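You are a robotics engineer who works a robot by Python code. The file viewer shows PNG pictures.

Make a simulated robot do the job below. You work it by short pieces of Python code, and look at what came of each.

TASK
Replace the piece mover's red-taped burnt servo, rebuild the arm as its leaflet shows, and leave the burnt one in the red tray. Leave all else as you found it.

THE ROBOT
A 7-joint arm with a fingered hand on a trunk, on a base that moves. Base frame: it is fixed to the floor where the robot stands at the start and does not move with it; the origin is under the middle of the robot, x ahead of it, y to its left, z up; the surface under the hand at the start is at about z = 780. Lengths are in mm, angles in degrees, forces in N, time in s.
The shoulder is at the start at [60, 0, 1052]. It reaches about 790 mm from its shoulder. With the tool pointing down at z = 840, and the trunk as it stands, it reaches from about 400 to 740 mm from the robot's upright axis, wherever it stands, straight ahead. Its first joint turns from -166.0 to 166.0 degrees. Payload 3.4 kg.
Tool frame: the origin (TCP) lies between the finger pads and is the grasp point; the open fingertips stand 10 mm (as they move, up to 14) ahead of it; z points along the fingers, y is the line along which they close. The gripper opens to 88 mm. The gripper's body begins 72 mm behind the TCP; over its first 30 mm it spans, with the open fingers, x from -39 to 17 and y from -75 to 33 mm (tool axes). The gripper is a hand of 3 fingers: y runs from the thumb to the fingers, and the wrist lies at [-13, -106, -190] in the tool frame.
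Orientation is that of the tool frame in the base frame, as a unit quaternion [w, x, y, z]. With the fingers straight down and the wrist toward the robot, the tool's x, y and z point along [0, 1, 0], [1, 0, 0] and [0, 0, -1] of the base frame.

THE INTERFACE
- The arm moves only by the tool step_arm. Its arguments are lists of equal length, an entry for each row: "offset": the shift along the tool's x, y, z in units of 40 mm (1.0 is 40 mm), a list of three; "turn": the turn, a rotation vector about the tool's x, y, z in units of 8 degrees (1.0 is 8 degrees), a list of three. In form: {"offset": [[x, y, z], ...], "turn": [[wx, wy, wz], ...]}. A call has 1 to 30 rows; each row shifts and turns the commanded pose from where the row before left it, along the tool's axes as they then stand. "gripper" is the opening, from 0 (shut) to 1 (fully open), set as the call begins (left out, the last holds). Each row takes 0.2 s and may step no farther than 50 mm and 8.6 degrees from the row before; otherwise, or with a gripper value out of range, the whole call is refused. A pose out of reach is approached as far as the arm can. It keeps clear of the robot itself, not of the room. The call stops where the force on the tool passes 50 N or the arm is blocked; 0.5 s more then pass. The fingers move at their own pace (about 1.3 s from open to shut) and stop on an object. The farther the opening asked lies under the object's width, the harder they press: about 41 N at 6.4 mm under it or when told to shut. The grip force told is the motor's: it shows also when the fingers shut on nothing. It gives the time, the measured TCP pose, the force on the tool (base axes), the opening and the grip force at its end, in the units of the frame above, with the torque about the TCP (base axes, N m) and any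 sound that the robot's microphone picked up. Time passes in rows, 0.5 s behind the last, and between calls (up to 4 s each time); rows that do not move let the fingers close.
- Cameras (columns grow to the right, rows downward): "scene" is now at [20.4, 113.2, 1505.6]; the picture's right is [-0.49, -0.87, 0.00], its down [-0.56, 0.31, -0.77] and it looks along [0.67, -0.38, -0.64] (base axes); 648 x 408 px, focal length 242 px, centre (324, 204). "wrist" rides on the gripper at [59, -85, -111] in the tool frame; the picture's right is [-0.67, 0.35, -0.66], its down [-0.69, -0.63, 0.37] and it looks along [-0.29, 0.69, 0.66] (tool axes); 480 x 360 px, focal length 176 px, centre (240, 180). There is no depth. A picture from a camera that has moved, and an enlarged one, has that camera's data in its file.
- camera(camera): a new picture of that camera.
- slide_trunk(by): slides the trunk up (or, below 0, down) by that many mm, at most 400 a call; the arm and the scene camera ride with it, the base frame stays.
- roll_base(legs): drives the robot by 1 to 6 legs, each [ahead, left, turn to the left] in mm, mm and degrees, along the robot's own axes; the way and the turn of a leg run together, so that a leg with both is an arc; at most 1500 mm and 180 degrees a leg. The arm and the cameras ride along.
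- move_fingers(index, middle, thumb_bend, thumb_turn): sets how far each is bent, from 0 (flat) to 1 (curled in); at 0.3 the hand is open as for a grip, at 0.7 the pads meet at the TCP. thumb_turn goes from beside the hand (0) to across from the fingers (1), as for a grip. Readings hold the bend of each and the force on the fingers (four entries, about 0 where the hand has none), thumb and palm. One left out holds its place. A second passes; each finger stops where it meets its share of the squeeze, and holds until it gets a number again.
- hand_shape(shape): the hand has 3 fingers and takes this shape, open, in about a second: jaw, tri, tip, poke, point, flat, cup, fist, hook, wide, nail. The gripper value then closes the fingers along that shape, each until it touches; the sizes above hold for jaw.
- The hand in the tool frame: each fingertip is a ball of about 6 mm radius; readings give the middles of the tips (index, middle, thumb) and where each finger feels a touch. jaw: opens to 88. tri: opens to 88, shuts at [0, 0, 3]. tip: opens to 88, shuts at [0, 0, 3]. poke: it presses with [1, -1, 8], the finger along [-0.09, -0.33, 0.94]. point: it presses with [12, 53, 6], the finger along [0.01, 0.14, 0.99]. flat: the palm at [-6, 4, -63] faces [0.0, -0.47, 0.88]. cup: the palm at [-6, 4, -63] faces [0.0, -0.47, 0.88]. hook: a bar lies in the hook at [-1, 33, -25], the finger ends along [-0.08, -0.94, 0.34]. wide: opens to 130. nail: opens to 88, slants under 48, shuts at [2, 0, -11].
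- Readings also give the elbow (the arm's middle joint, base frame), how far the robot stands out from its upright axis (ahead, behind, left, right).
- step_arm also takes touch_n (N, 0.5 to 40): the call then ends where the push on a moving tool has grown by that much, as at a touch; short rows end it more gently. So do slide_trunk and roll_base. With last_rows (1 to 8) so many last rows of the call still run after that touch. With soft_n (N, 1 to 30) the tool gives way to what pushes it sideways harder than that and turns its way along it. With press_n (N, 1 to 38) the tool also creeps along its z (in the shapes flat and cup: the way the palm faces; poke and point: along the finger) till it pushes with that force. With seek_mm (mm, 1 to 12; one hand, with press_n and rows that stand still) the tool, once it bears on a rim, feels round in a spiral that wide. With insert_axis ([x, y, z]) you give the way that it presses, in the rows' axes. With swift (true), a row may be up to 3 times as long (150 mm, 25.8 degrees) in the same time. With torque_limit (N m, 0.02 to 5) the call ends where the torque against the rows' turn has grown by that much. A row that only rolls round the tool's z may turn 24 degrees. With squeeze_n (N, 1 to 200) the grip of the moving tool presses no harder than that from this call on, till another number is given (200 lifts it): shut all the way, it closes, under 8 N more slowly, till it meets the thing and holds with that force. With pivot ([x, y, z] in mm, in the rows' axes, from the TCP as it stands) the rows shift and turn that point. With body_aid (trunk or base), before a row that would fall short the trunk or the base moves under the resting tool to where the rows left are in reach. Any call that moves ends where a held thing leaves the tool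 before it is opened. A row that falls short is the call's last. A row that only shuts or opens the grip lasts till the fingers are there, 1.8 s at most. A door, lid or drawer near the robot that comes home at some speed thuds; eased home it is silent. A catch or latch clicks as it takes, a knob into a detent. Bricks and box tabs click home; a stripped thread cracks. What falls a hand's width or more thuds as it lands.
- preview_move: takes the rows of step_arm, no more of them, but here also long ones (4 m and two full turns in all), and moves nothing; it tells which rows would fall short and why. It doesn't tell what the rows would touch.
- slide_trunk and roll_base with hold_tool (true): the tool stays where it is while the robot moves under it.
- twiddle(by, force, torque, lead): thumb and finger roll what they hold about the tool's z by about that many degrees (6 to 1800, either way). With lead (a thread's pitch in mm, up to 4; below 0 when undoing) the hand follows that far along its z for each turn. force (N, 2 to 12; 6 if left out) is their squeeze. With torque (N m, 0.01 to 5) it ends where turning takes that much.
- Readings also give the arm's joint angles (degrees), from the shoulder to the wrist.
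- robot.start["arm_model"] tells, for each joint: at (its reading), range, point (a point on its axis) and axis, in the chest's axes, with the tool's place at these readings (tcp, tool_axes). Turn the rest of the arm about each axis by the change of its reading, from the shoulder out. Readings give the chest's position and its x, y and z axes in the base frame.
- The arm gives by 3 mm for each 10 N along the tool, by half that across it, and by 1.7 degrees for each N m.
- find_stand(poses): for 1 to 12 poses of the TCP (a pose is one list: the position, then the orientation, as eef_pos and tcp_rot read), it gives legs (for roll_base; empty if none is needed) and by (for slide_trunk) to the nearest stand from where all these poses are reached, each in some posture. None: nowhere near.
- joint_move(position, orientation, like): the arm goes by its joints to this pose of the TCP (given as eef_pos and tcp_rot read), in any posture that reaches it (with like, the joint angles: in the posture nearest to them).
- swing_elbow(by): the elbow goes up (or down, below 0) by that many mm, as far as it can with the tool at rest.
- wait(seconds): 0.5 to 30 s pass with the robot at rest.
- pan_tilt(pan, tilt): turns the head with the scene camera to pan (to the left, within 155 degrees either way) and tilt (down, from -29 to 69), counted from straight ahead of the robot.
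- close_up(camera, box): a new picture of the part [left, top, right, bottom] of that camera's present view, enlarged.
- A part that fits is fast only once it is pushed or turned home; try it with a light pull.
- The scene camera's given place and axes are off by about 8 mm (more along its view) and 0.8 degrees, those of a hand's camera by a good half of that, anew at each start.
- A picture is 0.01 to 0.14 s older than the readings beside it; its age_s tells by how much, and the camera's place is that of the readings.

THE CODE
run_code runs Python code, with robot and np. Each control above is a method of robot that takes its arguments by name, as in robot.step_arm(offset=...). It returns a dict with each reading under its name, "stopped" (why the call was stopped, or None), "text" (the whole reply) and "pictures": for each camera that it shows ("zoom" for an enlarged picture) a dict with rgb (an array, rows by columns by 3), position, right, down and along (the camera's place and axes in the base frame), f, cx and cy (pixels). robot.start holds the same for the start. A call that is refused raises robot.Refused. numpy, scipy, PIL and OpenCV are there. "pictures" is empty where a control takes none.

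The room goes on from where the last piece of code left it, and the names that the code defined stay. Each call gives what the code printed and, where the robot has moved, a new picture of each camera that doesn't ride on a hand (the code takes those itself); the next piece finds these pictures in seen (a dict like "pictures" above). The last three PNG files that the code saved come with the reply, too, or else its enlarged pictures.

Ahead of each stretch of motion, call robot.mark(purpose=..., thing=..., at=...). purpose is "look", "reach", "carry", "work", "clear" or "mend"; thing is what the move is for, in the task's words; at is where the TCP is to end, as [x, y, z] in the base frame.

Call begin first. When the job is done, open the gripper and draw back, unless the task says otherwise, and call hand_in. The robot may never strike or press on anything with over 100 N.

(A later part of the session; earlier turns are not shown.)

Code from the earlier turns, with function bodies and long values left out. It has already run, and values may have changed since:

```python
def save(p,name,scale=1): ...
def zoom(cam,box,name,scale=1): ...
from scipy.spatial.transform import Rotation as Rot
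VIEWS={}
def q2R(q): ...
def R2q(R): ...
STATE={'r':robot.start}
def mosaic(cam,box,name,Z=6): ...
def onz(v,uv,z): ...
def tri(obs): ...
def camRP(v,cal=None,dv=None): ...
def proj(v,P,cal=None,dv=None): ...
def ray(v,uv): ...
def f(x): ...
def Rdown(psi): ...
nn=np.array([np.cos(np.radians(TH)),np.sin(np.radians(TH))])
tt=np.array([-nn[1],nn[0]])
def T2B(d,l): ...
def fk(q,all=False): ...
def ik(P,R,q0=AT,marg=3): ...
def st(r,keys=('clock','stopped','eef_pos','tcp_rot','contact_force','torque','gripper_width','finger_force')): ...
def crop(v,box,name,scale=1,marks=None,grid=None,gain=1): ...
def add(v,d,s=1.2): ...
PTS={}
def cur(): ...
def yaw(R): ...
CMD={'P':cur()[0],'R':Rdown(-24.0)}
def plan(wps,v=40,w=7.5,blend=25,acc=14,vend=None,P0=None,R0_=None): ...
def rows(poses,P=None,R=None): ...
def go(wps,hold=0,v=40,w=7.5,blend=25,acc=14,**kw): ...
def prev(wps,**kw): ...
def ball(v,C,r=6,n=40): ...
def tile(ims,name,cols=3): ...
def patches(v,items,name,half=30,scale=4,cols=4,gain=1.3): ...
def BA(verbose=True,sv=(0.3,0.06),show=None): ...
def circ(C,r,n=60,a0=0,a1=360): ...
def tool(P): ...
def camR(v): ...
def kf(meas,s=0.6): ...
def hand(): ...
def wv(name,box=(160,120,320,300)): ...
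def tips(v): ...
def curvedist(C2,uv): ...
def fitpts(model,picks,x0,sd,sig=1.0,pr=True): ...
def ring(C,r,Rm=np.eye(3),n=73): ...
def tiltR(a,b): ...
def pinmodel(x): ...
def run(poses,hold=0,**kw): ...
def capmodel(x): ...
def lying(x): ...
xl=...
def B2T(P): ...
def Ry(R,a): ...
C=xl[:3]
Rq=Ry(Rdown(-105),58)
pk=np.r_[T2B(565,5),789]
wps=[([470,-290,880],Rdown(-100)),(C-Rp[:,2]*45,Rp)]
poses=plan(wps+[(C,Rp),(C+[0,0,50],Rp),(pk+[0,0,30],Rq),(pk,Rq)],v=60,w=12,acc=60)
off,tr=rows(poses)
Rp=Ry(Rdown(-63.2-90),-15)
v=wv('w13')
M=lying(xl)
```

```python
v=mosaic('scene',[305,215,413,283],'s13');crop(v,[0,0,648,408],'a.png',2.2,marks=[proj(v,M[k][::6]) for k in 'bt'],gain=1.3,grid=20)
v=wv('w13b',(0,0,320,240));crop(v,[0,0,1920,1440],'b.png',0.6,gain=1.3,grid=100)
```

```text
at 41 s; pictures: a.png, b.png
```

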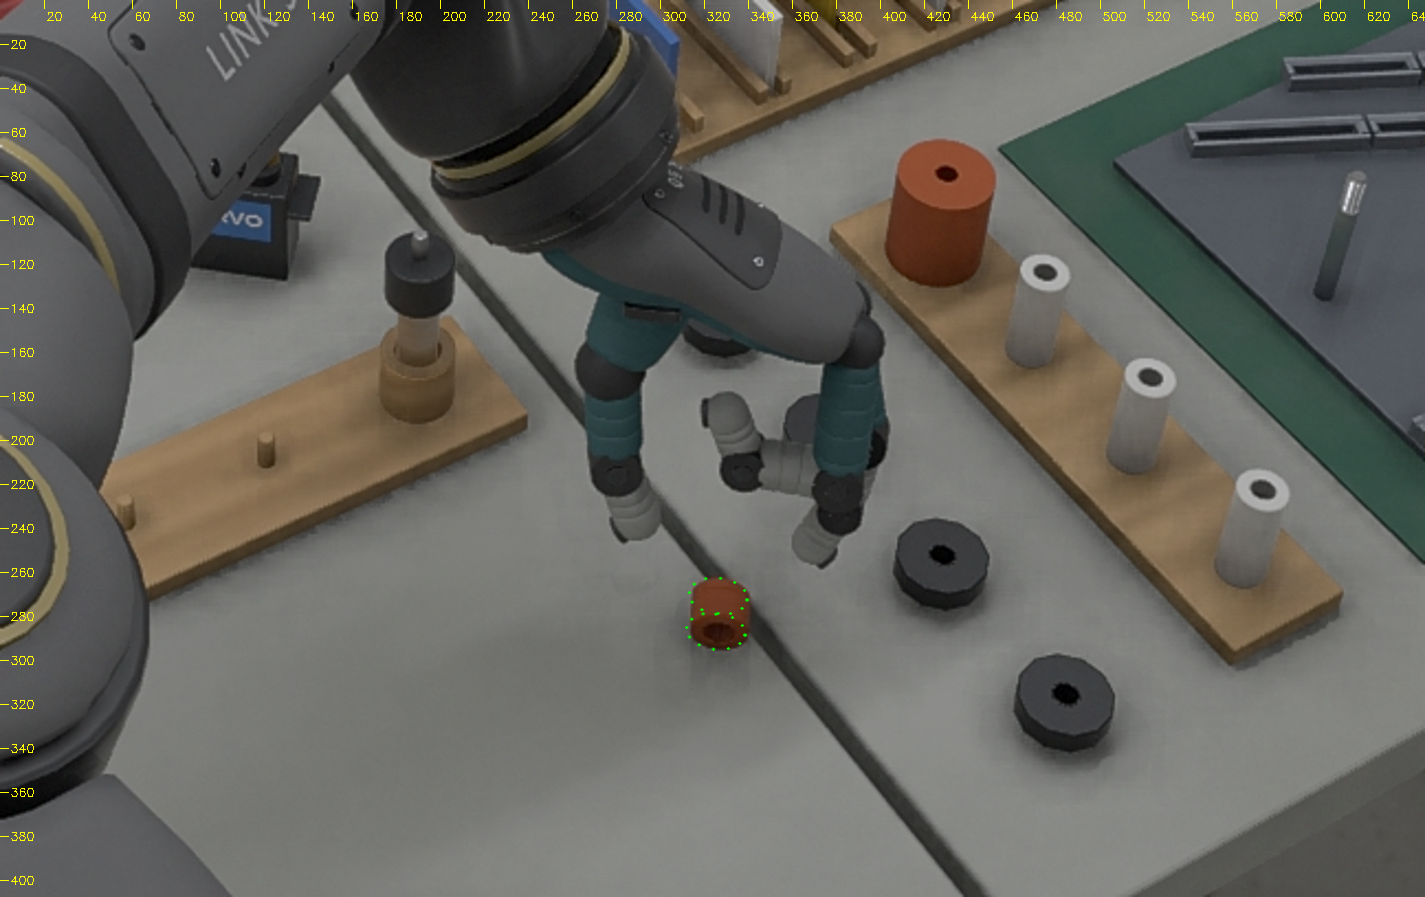

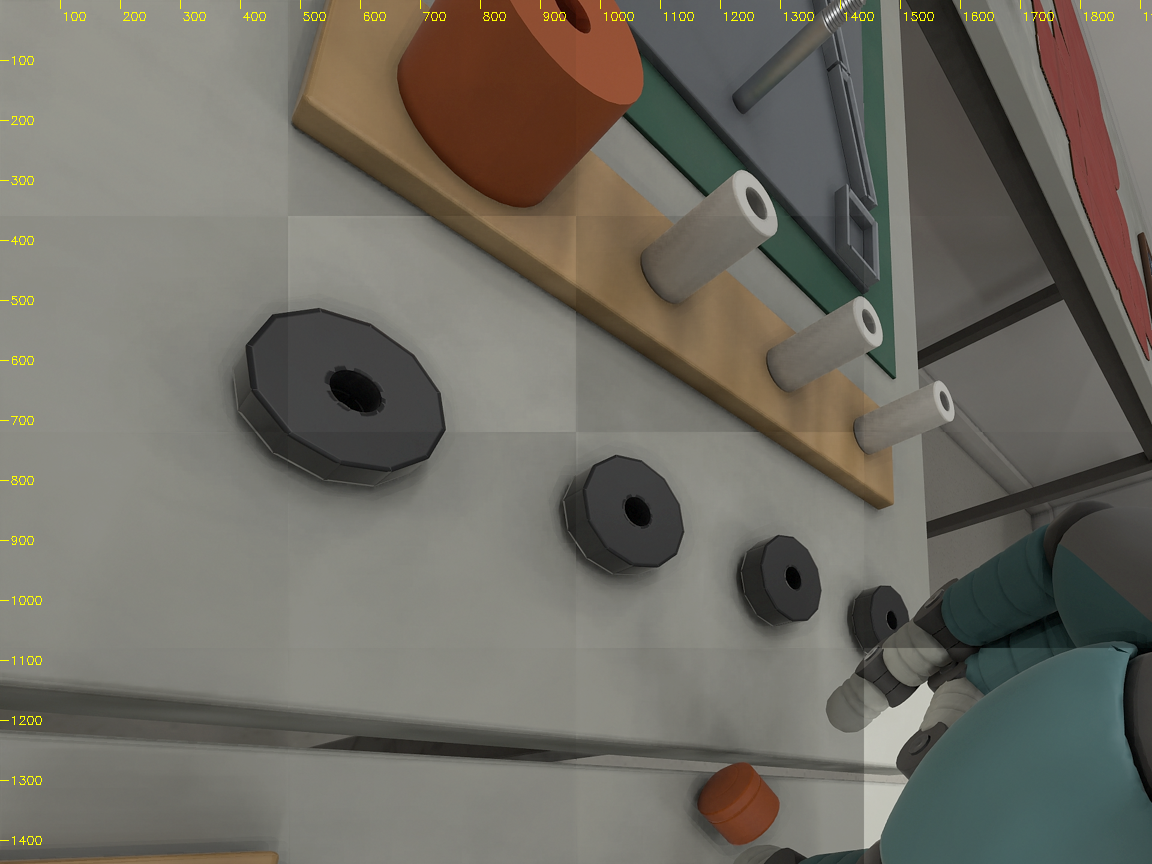

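```python
def sc(d,s): return {k:np.array(x)/s for k,x in d.items()}
add('w13b',sc(dict(disc=(356,390),disc2=(637.5,510.5),disc3=(793.5,577.5),disc4=(892,620),sp1=(756,203),sp2=(869,321),sp3=(945,401)),.6),1.5)
add('s13',sc(dict(disc3=(942,554),disc4=(1066,693),sp1=(1045,272),sp2=(1150,377),sp3=(1263,489),peg3=(266,436),peg2=(125,499)),2.2),0.7)
add('w12',sc(dict(disc2=(1013,1085),disc3=(1004.5,1224),sp1=(1150,1140),sp2=(1156,1262)),.6),1.5)
add('w6',sc(dict(disc2=(763.5,1323),sp1=(1068,1402)),.8),1.5)
BA(sv=(0.35,0.05),show=['pin','bFL','bFR','capL','studL','studR','studF','shaftL','shaftR','socket','disc','disc2','disc3','disc4','sp1','sp2','sp3'])
VIEWS['w13']['dv']=VIEWS['w13b']['dv']
xl=fitpts(lying,[('w12','b',[(1472,1903),(1480,1926),(1500,1950),(1516,1956),(1508,1908),(1490,1895),(1524,1935)]),('w12','t',[(1508,1855.5),(1530,1864),(1546,1886),(1551.5,1905)]),('w12','h',[(1489,1907),(1484,1916),(1496,1935),(1508,1941.5),(1513,1933),(1503,1916)]),
 ('w13','t',[(202,622),(218,586),(276,550),(250,557),(296,572),(262,620),(217,639)]),('w13','b',[(339,620),(318,661),(270,688),(296,679)])],[423.7,-333.4,788,-63,0,4],[3,3,2,20,5,1])
```

```text
rms 0.52 scene [ 2.51 -3.07 -1.89 -0.49 -0.29  0.9 ] [1.31 1.4  1.09 0.08 0.09 0.08] 
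 wrist [ 3.23 -0.12 14.8  -0.05  0.35 -0.37] [0.56 0.39 0.59 0.07 0.06 0.06] old [ 0.26  0.5  -0.04]
s0 [ 0.42  0.5   0.01  0.01 -0.01 -0.06]; s1 [ 0.04 -0.05  0.01 -0.    0.    0.01]; s11 [-0.03  0.02 -0.04  0.01  0.01 -0.  ]; s13 [-0.01  0.03 -0.03  0.01  0.01  0.01]; s2 [-0.07  0.02  0.04 -0.    0.   -0.01]; s5 [-0.   -0.04  0.01  0.   -0.    0.01]; s6 [ 0.    0.    0.   -0.   -0.01 -0.01]; s6b [-0.01  0.03  0.01 -0.01 -0.    0.01]; w0 [ 0.25  0.27  0.19 -0.02 -0.05 -0.02]; w1 [-0.46 -0.21  0.26 -0.    0.01 -0.02]; w11 [ 0.    0.02  0.17 -0.03 -0.01  0.  ]; w12 [ 0.47 -0.5  -0.04 -0.03 -0.02 -0.01]; w13b [ 0.1   0.01 -0.06  0.   -0.    0.01]; w2 [ 0.2   0.28 -0.14  0.04  0.02  0.  ]; w3 [ 0.12 -0.01 -0.1  -0.01  0.01  0.  ]; w4 [-0.15 -0.   -0.02  0.01  0.   -0.03]; w5 [ 0.13  0.03  0.17 -0.01 -0.02 -0.01]; w6 [-0.12  0.32  0.13  0.02  0.01 -0.01]; w8 [-0.29  0.13 -0.55  0.01  0.03  0.03]; 
bFL [593.75 121.7  787.12] [0.6 0.5 1.1] {'s1': 0.0, 's0': 0.4, 'w0': 0.3, 'w2': 1.1, 's2': 0.2, 'w3': 0.4, 'w4': 1.2, 's6b': 0.2, 's11': 0.1} 
bFR [474.69 -38.14 788.06] [0.3 0.3 0.9] {'s1': 0.3, 's0': 0.5, 'w0': 1.6, 'w2': 0.6, 's2': 0.5, 's6b': 0.7, 's11': 0.6, 'w11': 1.3} 
capL [676.12  35.72 861.48] [0.8 0.4 1.1] {'w1': 0.2, 's1': 0.3, 's0': 0.2, 's6b': 0.2} 
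disc [ 477.5  -428.67  790.75] [0.4 0.5 0.9] {'w6': 0.3, 's0': 1.3, 'w0': 0.7, 'w12': 0.8, 'w13b': 0.2} 
disc2 [ 430.22 -407.25  790.32] [0.5 0.5 0.9] {'w13b': 0.2, 'w12': 0.4, 'w6': 0.4} 
disc3 [ 383.16 -385.46  790.46] [0.5 0.5 0.9] {'w13b': 0.2, 's13': 0.1, 'w12': 0.1} 
disc4 [ 335.91 -363.8   790.33] [0.6 0.5 0.9] {'w13b': 0.2, 's13': 0.1} 
pin [552.11  28.59 881.81] [0.4 0.3 0.9] {'w1': 0.4, 's1': 0.4, 's0': 0.6, 'w0': 1.5, 'w2': 0.7, 's2': 0.2, 'w3': 0.3} 
shaftL [686.12 -33.94 844.93] [0.7 0.4 1. ] {'w1': 2.3, 's1': 0.3, 's0': 1.1, 'w0': 1.5, 's6b': 0.2, 'w8': 2.1, 'w11': 0.7} 
shaftR [650.79 -82.26 844.13] [0.4 0.4 0.9] {'w1': 0.9, 's1': 0.1, 's0': 1.1, 'w3': 0.9, 'w4': 1.2, 'w5': 1.5, 's6b': 0.4, 'w8': 1.8, 'w12': 0.1, 'w11': 1.9} 
socket [ 534.13 -350.01  808.23] [0.4 0.6 1.1] {'s0': 0.6, 'w0': 0.8, 'w6': 0.3} 
sp1 [ 397.44 -468.94  821.25] [0.5 0.6 0.9] {'w13b': 0.4, 's13': 0.2, 'w12': 0.9, 'w6': 0.8} 
sp2 [ 356.53 -450.14  821.29] [0.6 0.6 0.9] {'w13b': 0.2, 's13': 0.2, 'w12': 0.1} 
sp3 [ 315.68 -431.29  821.34] [0.6 0.6 0.9] {'w13b': 0.1, 's13': 0.1} 
studF [641.44 -37.88 841.89] [0.6 0.4 1. ] {'w1': 1.2, 's1': 0.1, 's0': 0.2, 's6b': 0.2, 'w8': 0.7, 'w11': 0.7} 
studL [736.05 -40.17 842.49] [0.6 0.5 0.9] {'w1': 0.2, 's1': 0.5, 's0': 0.4, 'w0': 0.8, 's2': 0.8, 's5': 0.5, 's6b': 0.1, 'w8': 0.8, 'w12': 0.4, 's11': 0.4, 'w11': 1.3} 
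studR [ 670.79 -128.39  842.44] [0.5 0.4 0.9] {'w1': 0.5, 's1': 0.1, 's0': 0.3, 'w0': 0.8, 'w2': 0.6, 'w5': 0.4, 's6b': 0.4, 'w12': 0.2, 's11': 0.0} 
fit [ 423.86 -334.88  787.29  -61.76    0.5     4.42] sd [0.08 0.06 0.09 0.75 0.7  0.14] 
 res [-0.6 -0.4 -1.8 -1.2 -1.4 -0.8 -0.7  0.1 -1.6 -0.2 -0.3  0.1 -0.2 -0.2 -0.2  0.   0.4  0.8  0.   0.2  1.4  1.6  0.7  1.9  0.1 -0.8  0.2 -0.6]
at 41 s; pictures: none, as the robot has not moved
```

```python
Rp=Ry(Rdown(-62-90),-15);a=lying(xl)['a'];C=xl[:3]
tg=C+0.8*a-Rp@np.array([0,-0.4,2.8])+[0,0,0.2]
go([(tg-Rp[:,2]*12,Rp),(tg,Rp)],v=5,acc=4,blend=5,touch_n=2.5);print(tg)
v=wv('w14');M=lying(xl)
crop(v,[150,350,650,850],'a.png',1.7,marks=[proj(v,M[k][::3]) for k in 'bt']+[ball(v,c) for c in tips(v)[[0,2]]],gain=1.4,grid=50)
print(tips(v),tool(C))
```

```text
t 43.1 stop: None | P [ 425.2 -337.2  791.5] est [ 424.55 -336.68  790.64] yaw -151.90 tilt [-7.25 13.09] err [ 0.97 -0.78  1.3 ] F [ 0.2 -0.4  1.5] T [0.01, 0.05, 0.02] w 34.2 ff 0.1
  >> ['touch: [[2.6, 26.1, 10.1], -, -]']
[ 424.23 -336.42  790.2 ]
[[ 403.56 -346.71  787.09]
 [ 428.35 -336.71  831.37]
 [ 445.87 -324.7   788.43]] [-1.48  0.07  4.76]
at 43 s; pictures: scene, a.png
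```

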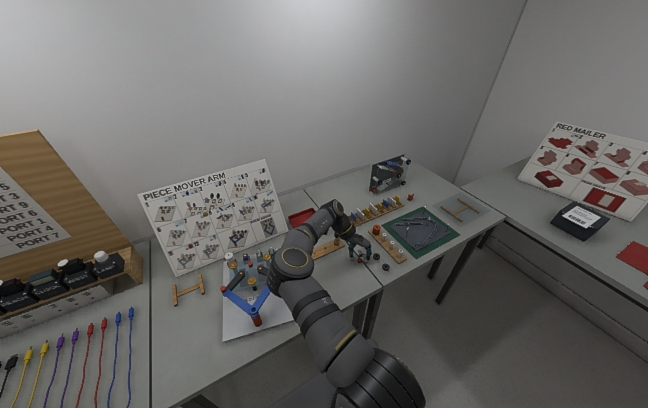

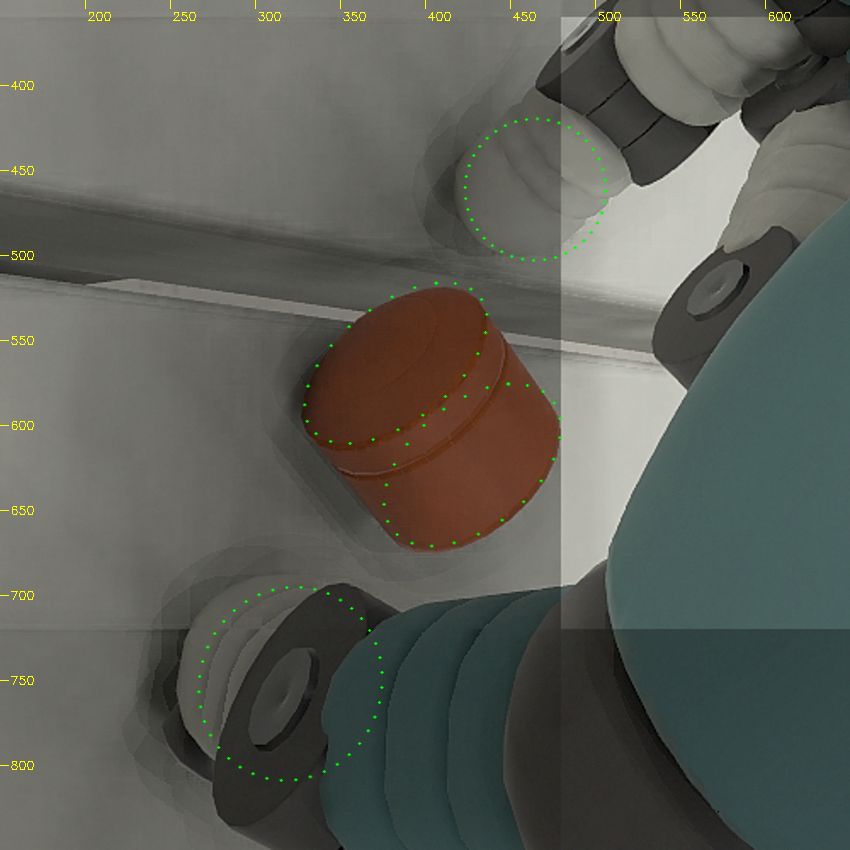

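```python
run([],hold=4,gripper=0,squeeze_n=6);hand()
if STATE['r']['gripper_width']>10:
    P=CMD['P'].copy()
    go([(P+[0,0,30],None)],v=10,acc=4);hand()
v=wv('w15')
crop(v,[150,350,650,850],'a.png',1.7,marks=[ball(v,c) for c in tips(v)[[0,2]]],gain=1.4,grid=50)
v=mosaic('scene',[305,215,413,283],'s15');crop(v,[230,130,430,330],'b.png',4,gain=1.3,grid=20)
```

```text
t 45.3 stop: None | P [ 425.3 -337.   791.5] est [ 424.92 -336.73  790.73] yaw -151.92 tilt [-7.09 13.13] err [ 0.47 -0.34  0.98] F [ 0.12 -0.11  1.26] T [0.0, -0.05, 0.02] w 9.4 ff 5.7
  >> ['touch: [[1.4, 5.4, 4.1], -, [1.0, -10.1, 2.7]]']
{'shape': 'tip', 'bend': [0.65, 0.98, 0.64, 1.0], 'finger forces': [5.3, 0.0, 0.1, 0.1, 6.0, 0.0], 'fingertips': [[0.0, 8.4, 4.0], [-8.3, -2.4, -47.0], [0.2, -14.2, 3.0]], 'joint angles': [-13.7, 84.0, -69.6, 71.6, 36.8, 78.2, 78.6], "joints allow a turn about the tool's z of": [40.0, -210.0], 'trunk travel left (down, up)': [-520.0, 70.0]}
at 45 s; pictures: scene, a.png, b.png
```

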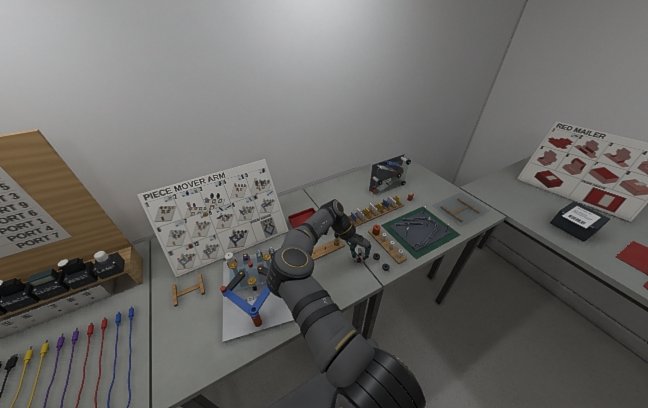

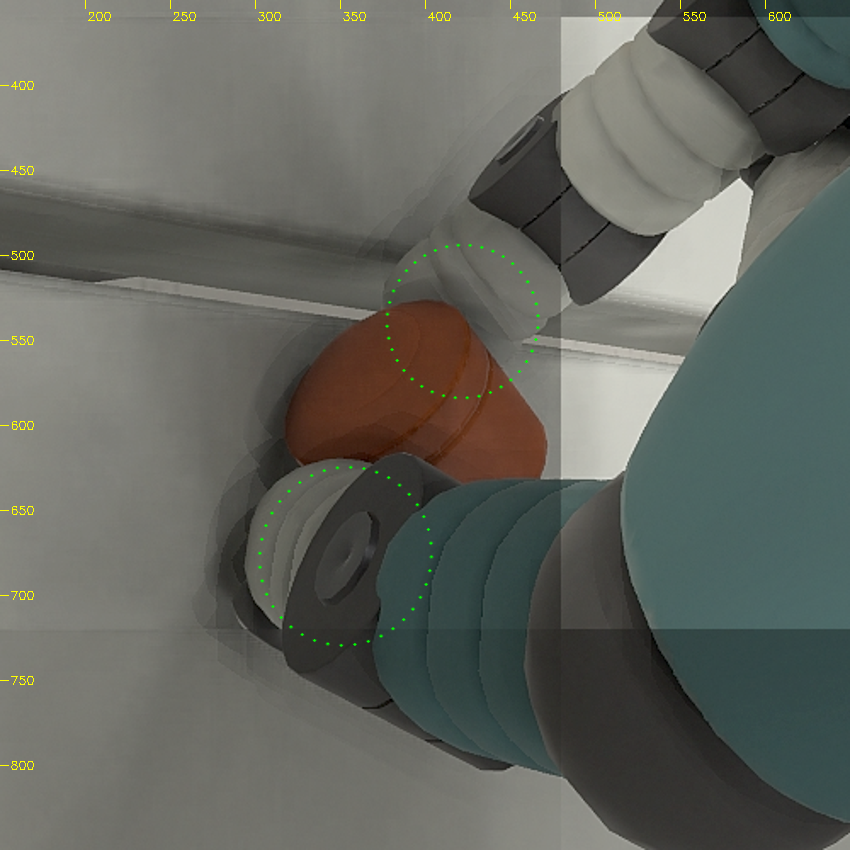

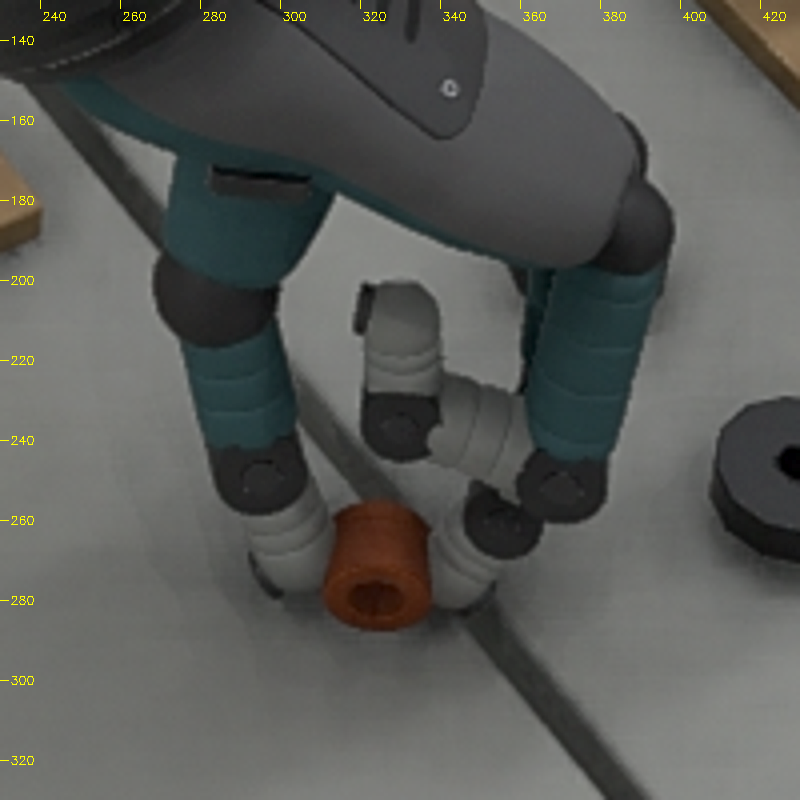

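```python
P=CMD['P'].copy()
go([(P+[0,0,30],None)],v=10,acc=4);hand()
v=wv('w16')
crop(v,[290,480,510,680],'a.png',4.5,gain=1.6,grid=10)
v=mosaic('scene',[305,215,413,283],'s16');c=proj(v,CMD['P']);crop(v,[c[0]-40,c[1]-40,c[0]+40,c[1]+40],'b.png',10,gain=1.6,grid=5)
```

```text
t 46.9 stop: None | P [ 424.8 -336.9  822.1] est [ 425.01 -336.72  820.89] yaw -151.90 tilt [-7.25 13.09] err [-0.25 -0.22  1.48] F [-0.1 -0.6 -0.7] T [-0.04, 0.0, 0.0] w 9.3 ff 6.3
  >> ['touch: [[1.7, 6.0, 3.9], -, [0.9, -10.0, 1.4]]']
{'shape': 'tip', 'bend': [0.65, 1.0, 0.64, 1.0], 'finger forces': [5.3, 0.1, 0.1, 0.0, 5.2, 0.0], 'fingertips': [[0.0, 8.4, 4.0], [-8.2, -2.1, -48.9], [0.2, -14.2, 3.0]], 'joint angles': [-14.6, 80.6, -71.3, 73.1, 34.8, 79.9, 77.0], "joints allow a turn about the tool's z of": [40.0, -220.0], 'trunk travel left (down, up)': [-520.0, 70.0]}
at 47 s; pictures: scene, a.png, b.png
```

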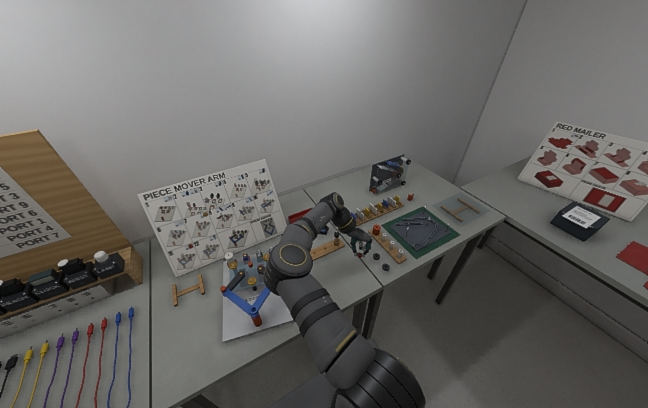

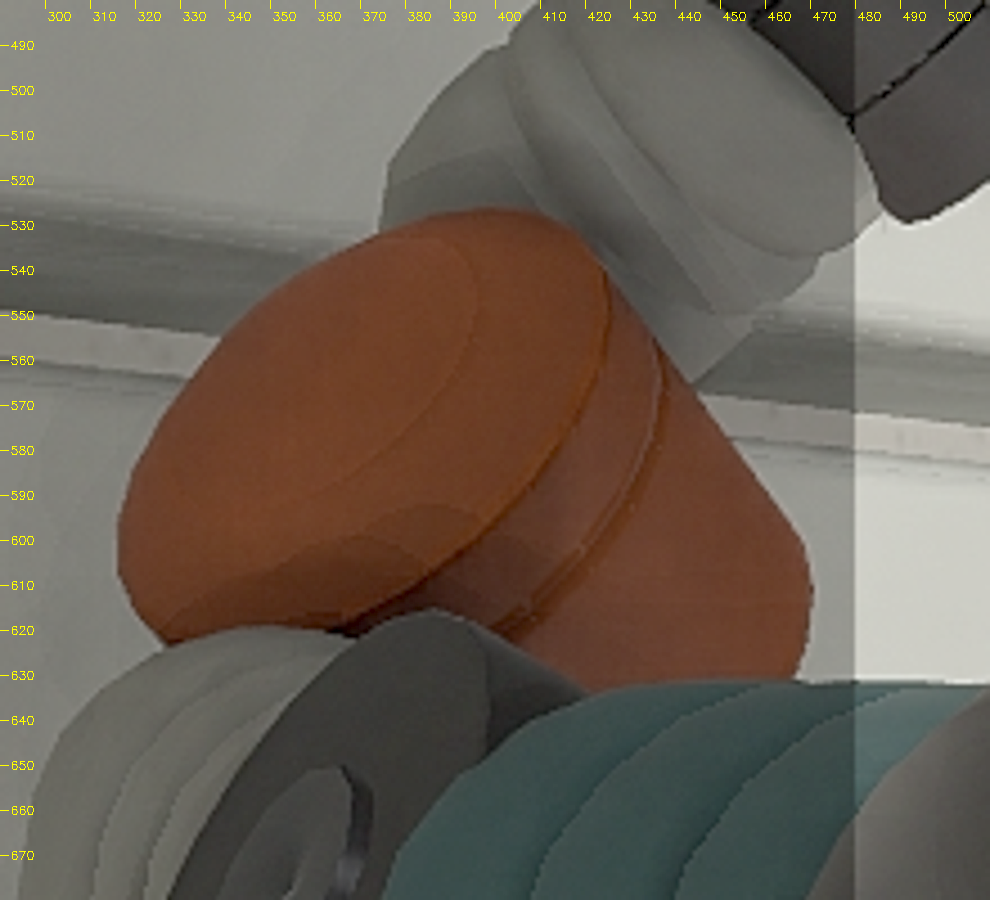

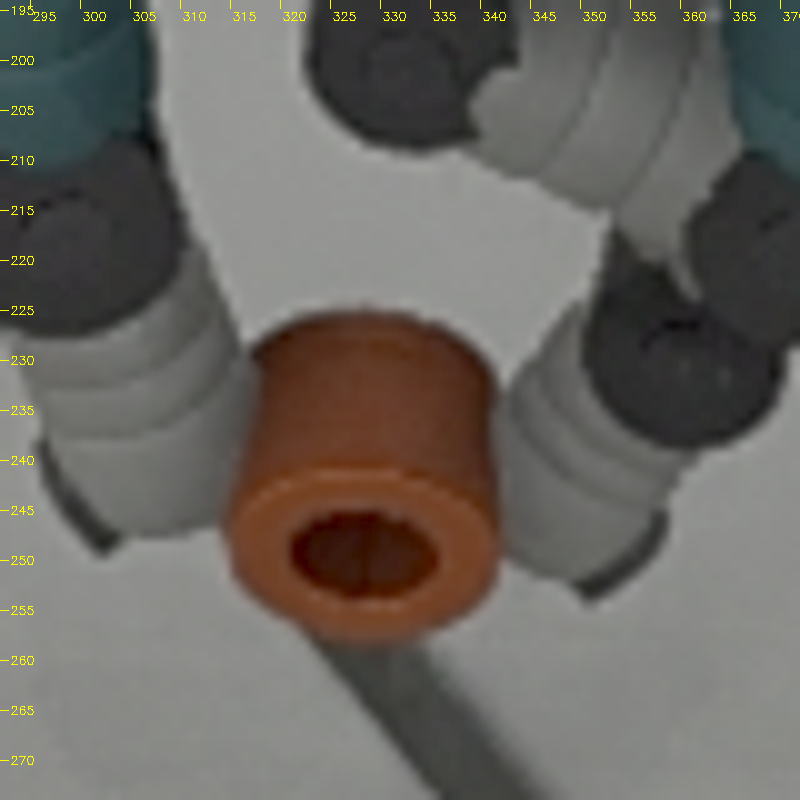

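```python
v=VIEWS['w16']
xh=fitpts(lying,[('w16','t',[(316,600),(322,618),(322,579),(345,549),(398,526),(420,534),(425.5,548),(412,580),(385,608)]),('w16','b',[(470.5,612),(468,627)]),('s16','b',[(314.2,248),(328,258.5),(342,249),(328,240.5)]),('s16','t',[(328,224.7),(340,230.5)]),('s16','h',[(321,249.3),(335.8,249.5),(328,245),(328.5,254)])],np.r_[v['tcp']+v['R']@[0,-2,3],-62,0,4.3],[3,3,3,10,15,.5])
c_t=(xh[:3]-v['tcp'])@v['R'];a_t=lying(xh)['a']@v['R'];print(c_t,a_t)
Rq=Ry(Rdown(-105),55);print('cap axis at place',Rq@a_t,np.degrees(np.arccos((Rq@a_t)[2])))
pk=np.r_[T2B(572,0),780+6*(Rq@a_t)[2]+8*np.sqrt(1-(Rq@a_t)[2]**2)]
tq=pk-Rq@c_t;print(pk,tq)
prev([([465,-295,850],Ry(Rdown(-128),18)),(tq+[0,0,14],Rq),(tq,Rq)])
```

```text
fit [ 425.81 -334.28  816.81  -60.83    0.73    4.28] sd [0.22 0.1  0.2  0.85 0.67 0.29] 
 res [ 0.7  1.3  0.5  1.3  0.1  0.5  1.1 -1.   0.   1.5  1.8 -0.7 -1.3  0.2 -0.   0.6  1.5 -0.2  0.2  0.6 -0.5]
[-0.62 -2.    4.23] [ 0.96 -0.02 -0.27]
cap axis at place [ 0.32 -0.07  0.94] 19.288606436951586
[ 522.95 -231.74  788.31] [ 519.43 -232.86  791.24]
15 every row is in reach
fingertips at the last pose, as now bent (base frame): [[520.0, -243.0, 788.0], [477.0, -220.0, 812.0], [525.0, -220.0, 789.0]]
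at 47 s; pictures: scene
```

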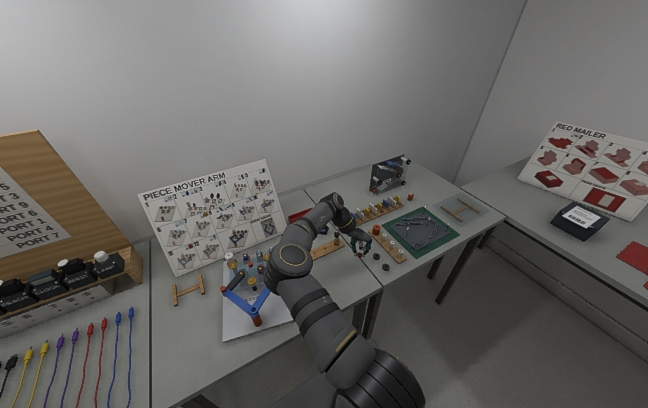

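```python
robot.mark(purpose='mend',thing='right elbow cap, stood upright on the table',at=list(tq))
go([([465,-295,845],Ry(Rdown(-128),18)),(tq+[0,0,10],Rq)],blend=40,w=7);hand()
go([(tq+[0,0,-1.5],Rq)],v=3,acc=3,touch_n=1.5);hand()
v=wv('w17')
crop(v,[100,300,700,900],'a.png',1.5,gain=1.5,grid=50)
v=mosaic('scene',[270,230,378,298],'s17');crop(v,[0,0,648,408],'b.png',2,gain=1.3)
```

```text
t 50.4 stop: None | P [ 518.4 -233.1  801. ] est [ 518.66 -233.04  801.06] yaw -105.21 tilt [ 45.18 -12.22] err [-1.03 -0.24 -0.24] F [-0.9 -0.5  0.8] T [-0.04, 0.01, 0.0] w 9.6 ff 6.1
  >> ['touch: [[0.6, 6.2, 4.5], -, [1.1, -9.3, 1.3]]']
{'shape': 'tip', 'bend': [0.66, 1.0, 0.64, 1.0], 'finger forces': [5.1, 0.0, 0.1, 0.0, 4.9, 0.0], 'fingertips': [[0.8, 8.8, 3.8], [-8.2, -2.1, -48.9], [-0.2, -14.1, 2.4]], 'joint angles': [-16.2, 47.2, -22.9, 137.1, 24.5, -56.1, 85.0], "joints allow a turn about the tool's z of": [350.0, -110.0], 'trunk travel left (down, up)': [-520.0, 70.0]}
t 51.9 stop: None | P [ 519.3 -231.8  789.7] est [ 519.37 -232.41  789.72] yaw -104.65 tilt [ 45.53 -12.04] err [-0.13  1.06 -0.04] F [-0.1 -0.1  1.5] T [0.02, -0.02, 0.01] w 9.6 ff 6.1
  >> ['touch: [[0.8, 6.0, 4.8], -, [1.9, -9.0, 2.0]]']
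{'shape': 'tip', 'bend': [0.66, 1.0, 0.64, 1.0], 'finger forces': [5.0, 0.1, 0.1, 0.0, 5.0, 0.1], 'fingertips': [[0.8, 8.8, 3.8], [-8.2, -2.1, -48.9], [-0.2, -14.1, 2.4]], 'joint angles': [-15.5, 50.4, -22.0, 135.6, 24.4, -58.1, 86.1], "joints allow a turn about the tool's z of": [350.0, -110.0], 'trunk travel left (down, up)': [-520.0, 70.0]}
at 52 s; pictures: scene, a.png, b.png
```

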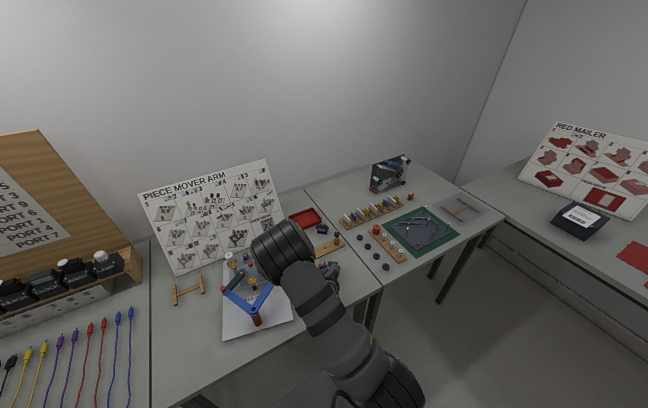

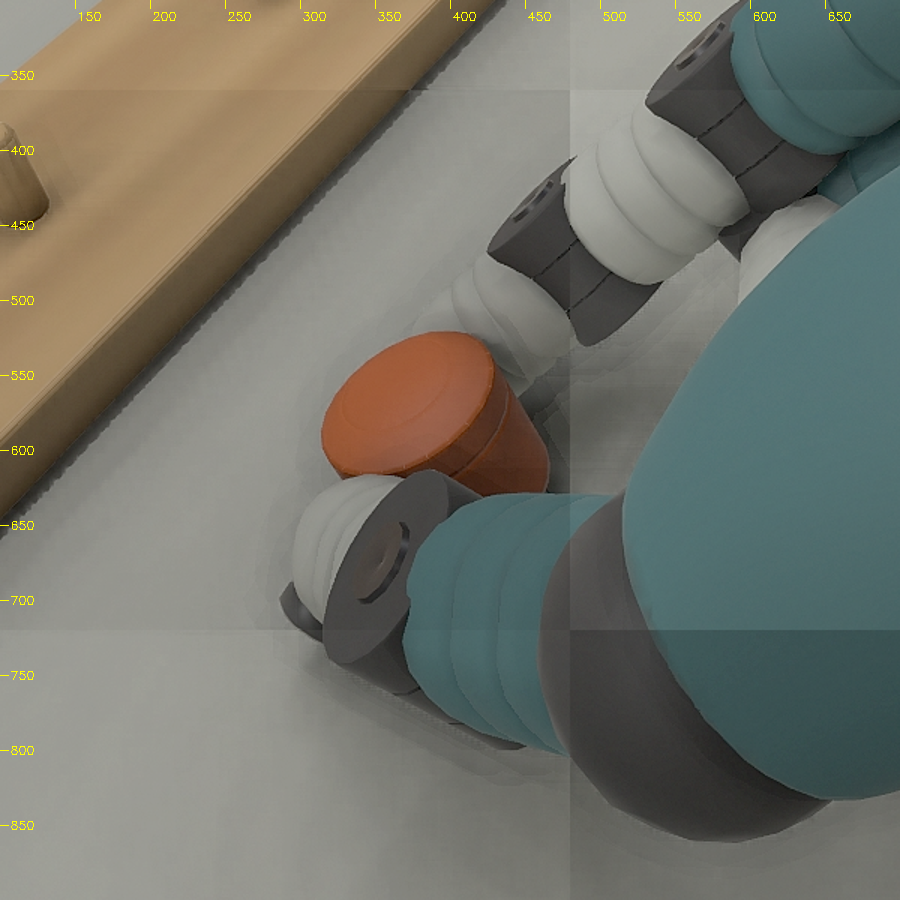

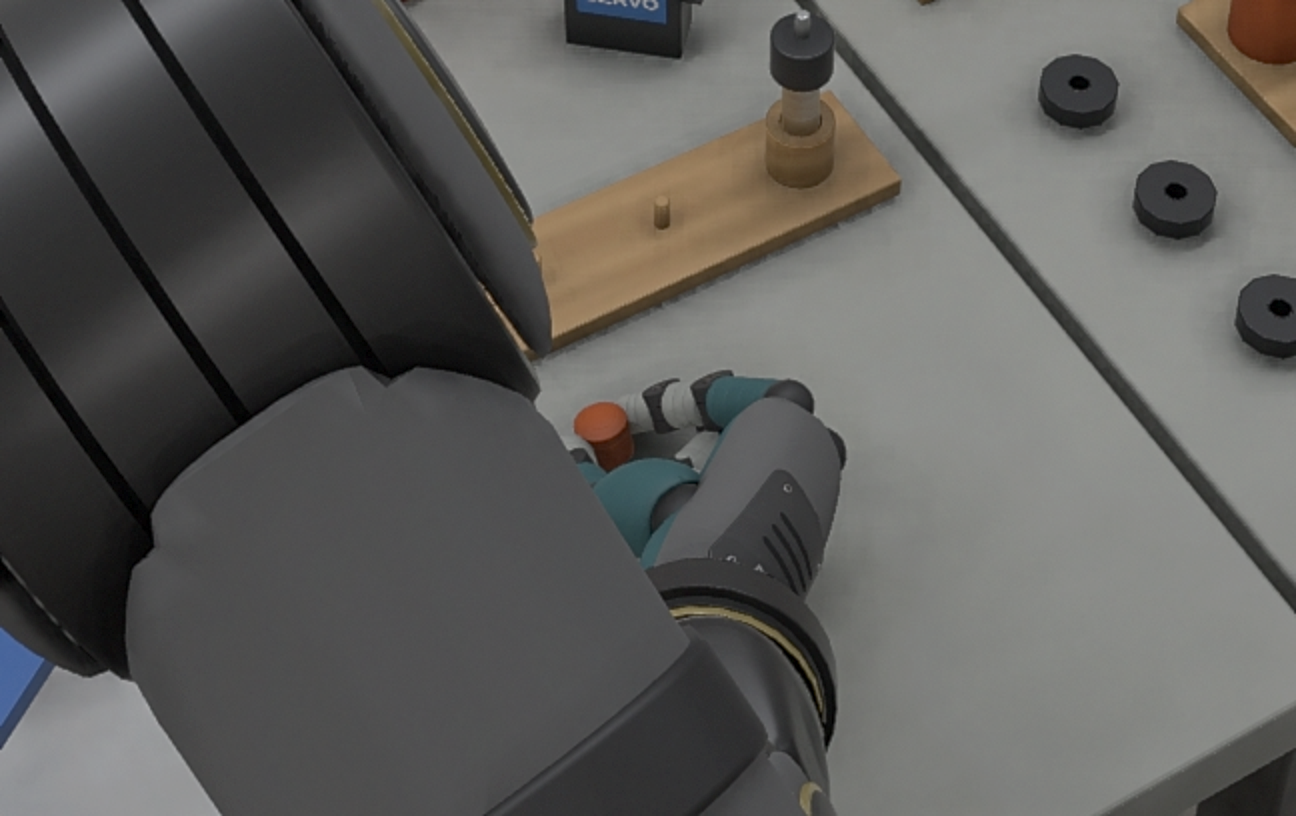

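```python
robot.mark(purpose='clear',thing='right elbow cap',at=list(CMD['P']+[-12,3,25]))
run([],hold=1,gripper=0.38)
v=wv('w18');crop(v,[100,300,700,900],'b.png',1.2,gain=1.5,grid=50)
P=CMD['P'].copy();R=CMD['R']
Rg=Rdown(8);C=PTS['capL'];tg=np.array([C[0],C[1],860.5])-Rg@np.array([0,-1,0])
robot.mark(purpose='reach',thing='left elbow cap',at=list(tg))
go([(P+[-10,3,30],R),([545,-170,895],Ry(Rdown(-65),20)),([650,0,905],Rdown(0)),(tg+[0,0,20],Rg)],blend=[15,50,25]);hand()
v=wv('w19',(80,60,320,300))
xcl=np.r_[C,7.86,11.8,1.86,4.9]
crop(v,[400,400,1440,1440],'a.png',1.2,marks=[proj(v,capmodel(xcl)[k][::3]) for k in 'tb'],gain=1.3,grid=50)
v=mosaic('scene',[200,230,416,366],'s19');crop(v,[0,0,1296,816],'c.png',1)
```

```text
t 53.3 stop: None | P [ 520.1 -233.1  789.2] est [ 519.57 -232.71  789.42] yaw -104.76 tilt [ 45.45 -12.09] err [ 0.69 -0.5  -0.29] F [-0.04  0.18  0.26] T [-0.02, 0.0, 0.01] w 33.3 ff 0.1
t 58.0 stop: None | P [679.6  34.9 880.3] est [679.35  35.   880.32] yaw 7.70 tilt [-0.47 -0.19] err [ 2.49 -0.95 -0.2 ] F [-0.5  0.4  0.2] T [0.03, 0.0, -0.01] w 33.9 ff 0.0
{'shape': 'tip', 'bend': [0.54, 0.93, 0.54, 1.0], 'finger forces': [0.0, 0.1, 0.0, 0.0, 0.0, 0.0], 'fingertips': [[0.7, 23.1, 3.6], [-7.8, -3.0, -39.6], [0.6, -23.5, 1.9]], 'joint angles': [14.6, 31.4, 38.5, 110.6, -47.0, 11.3, 25.6], "joints allow a turn about the tool's z of": [160.0, -120.0], 'trunk travel left (down, up)': [-525.0, 65.0]}
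at 58 s; pictures: scene, b.png, a.png, c.png
```

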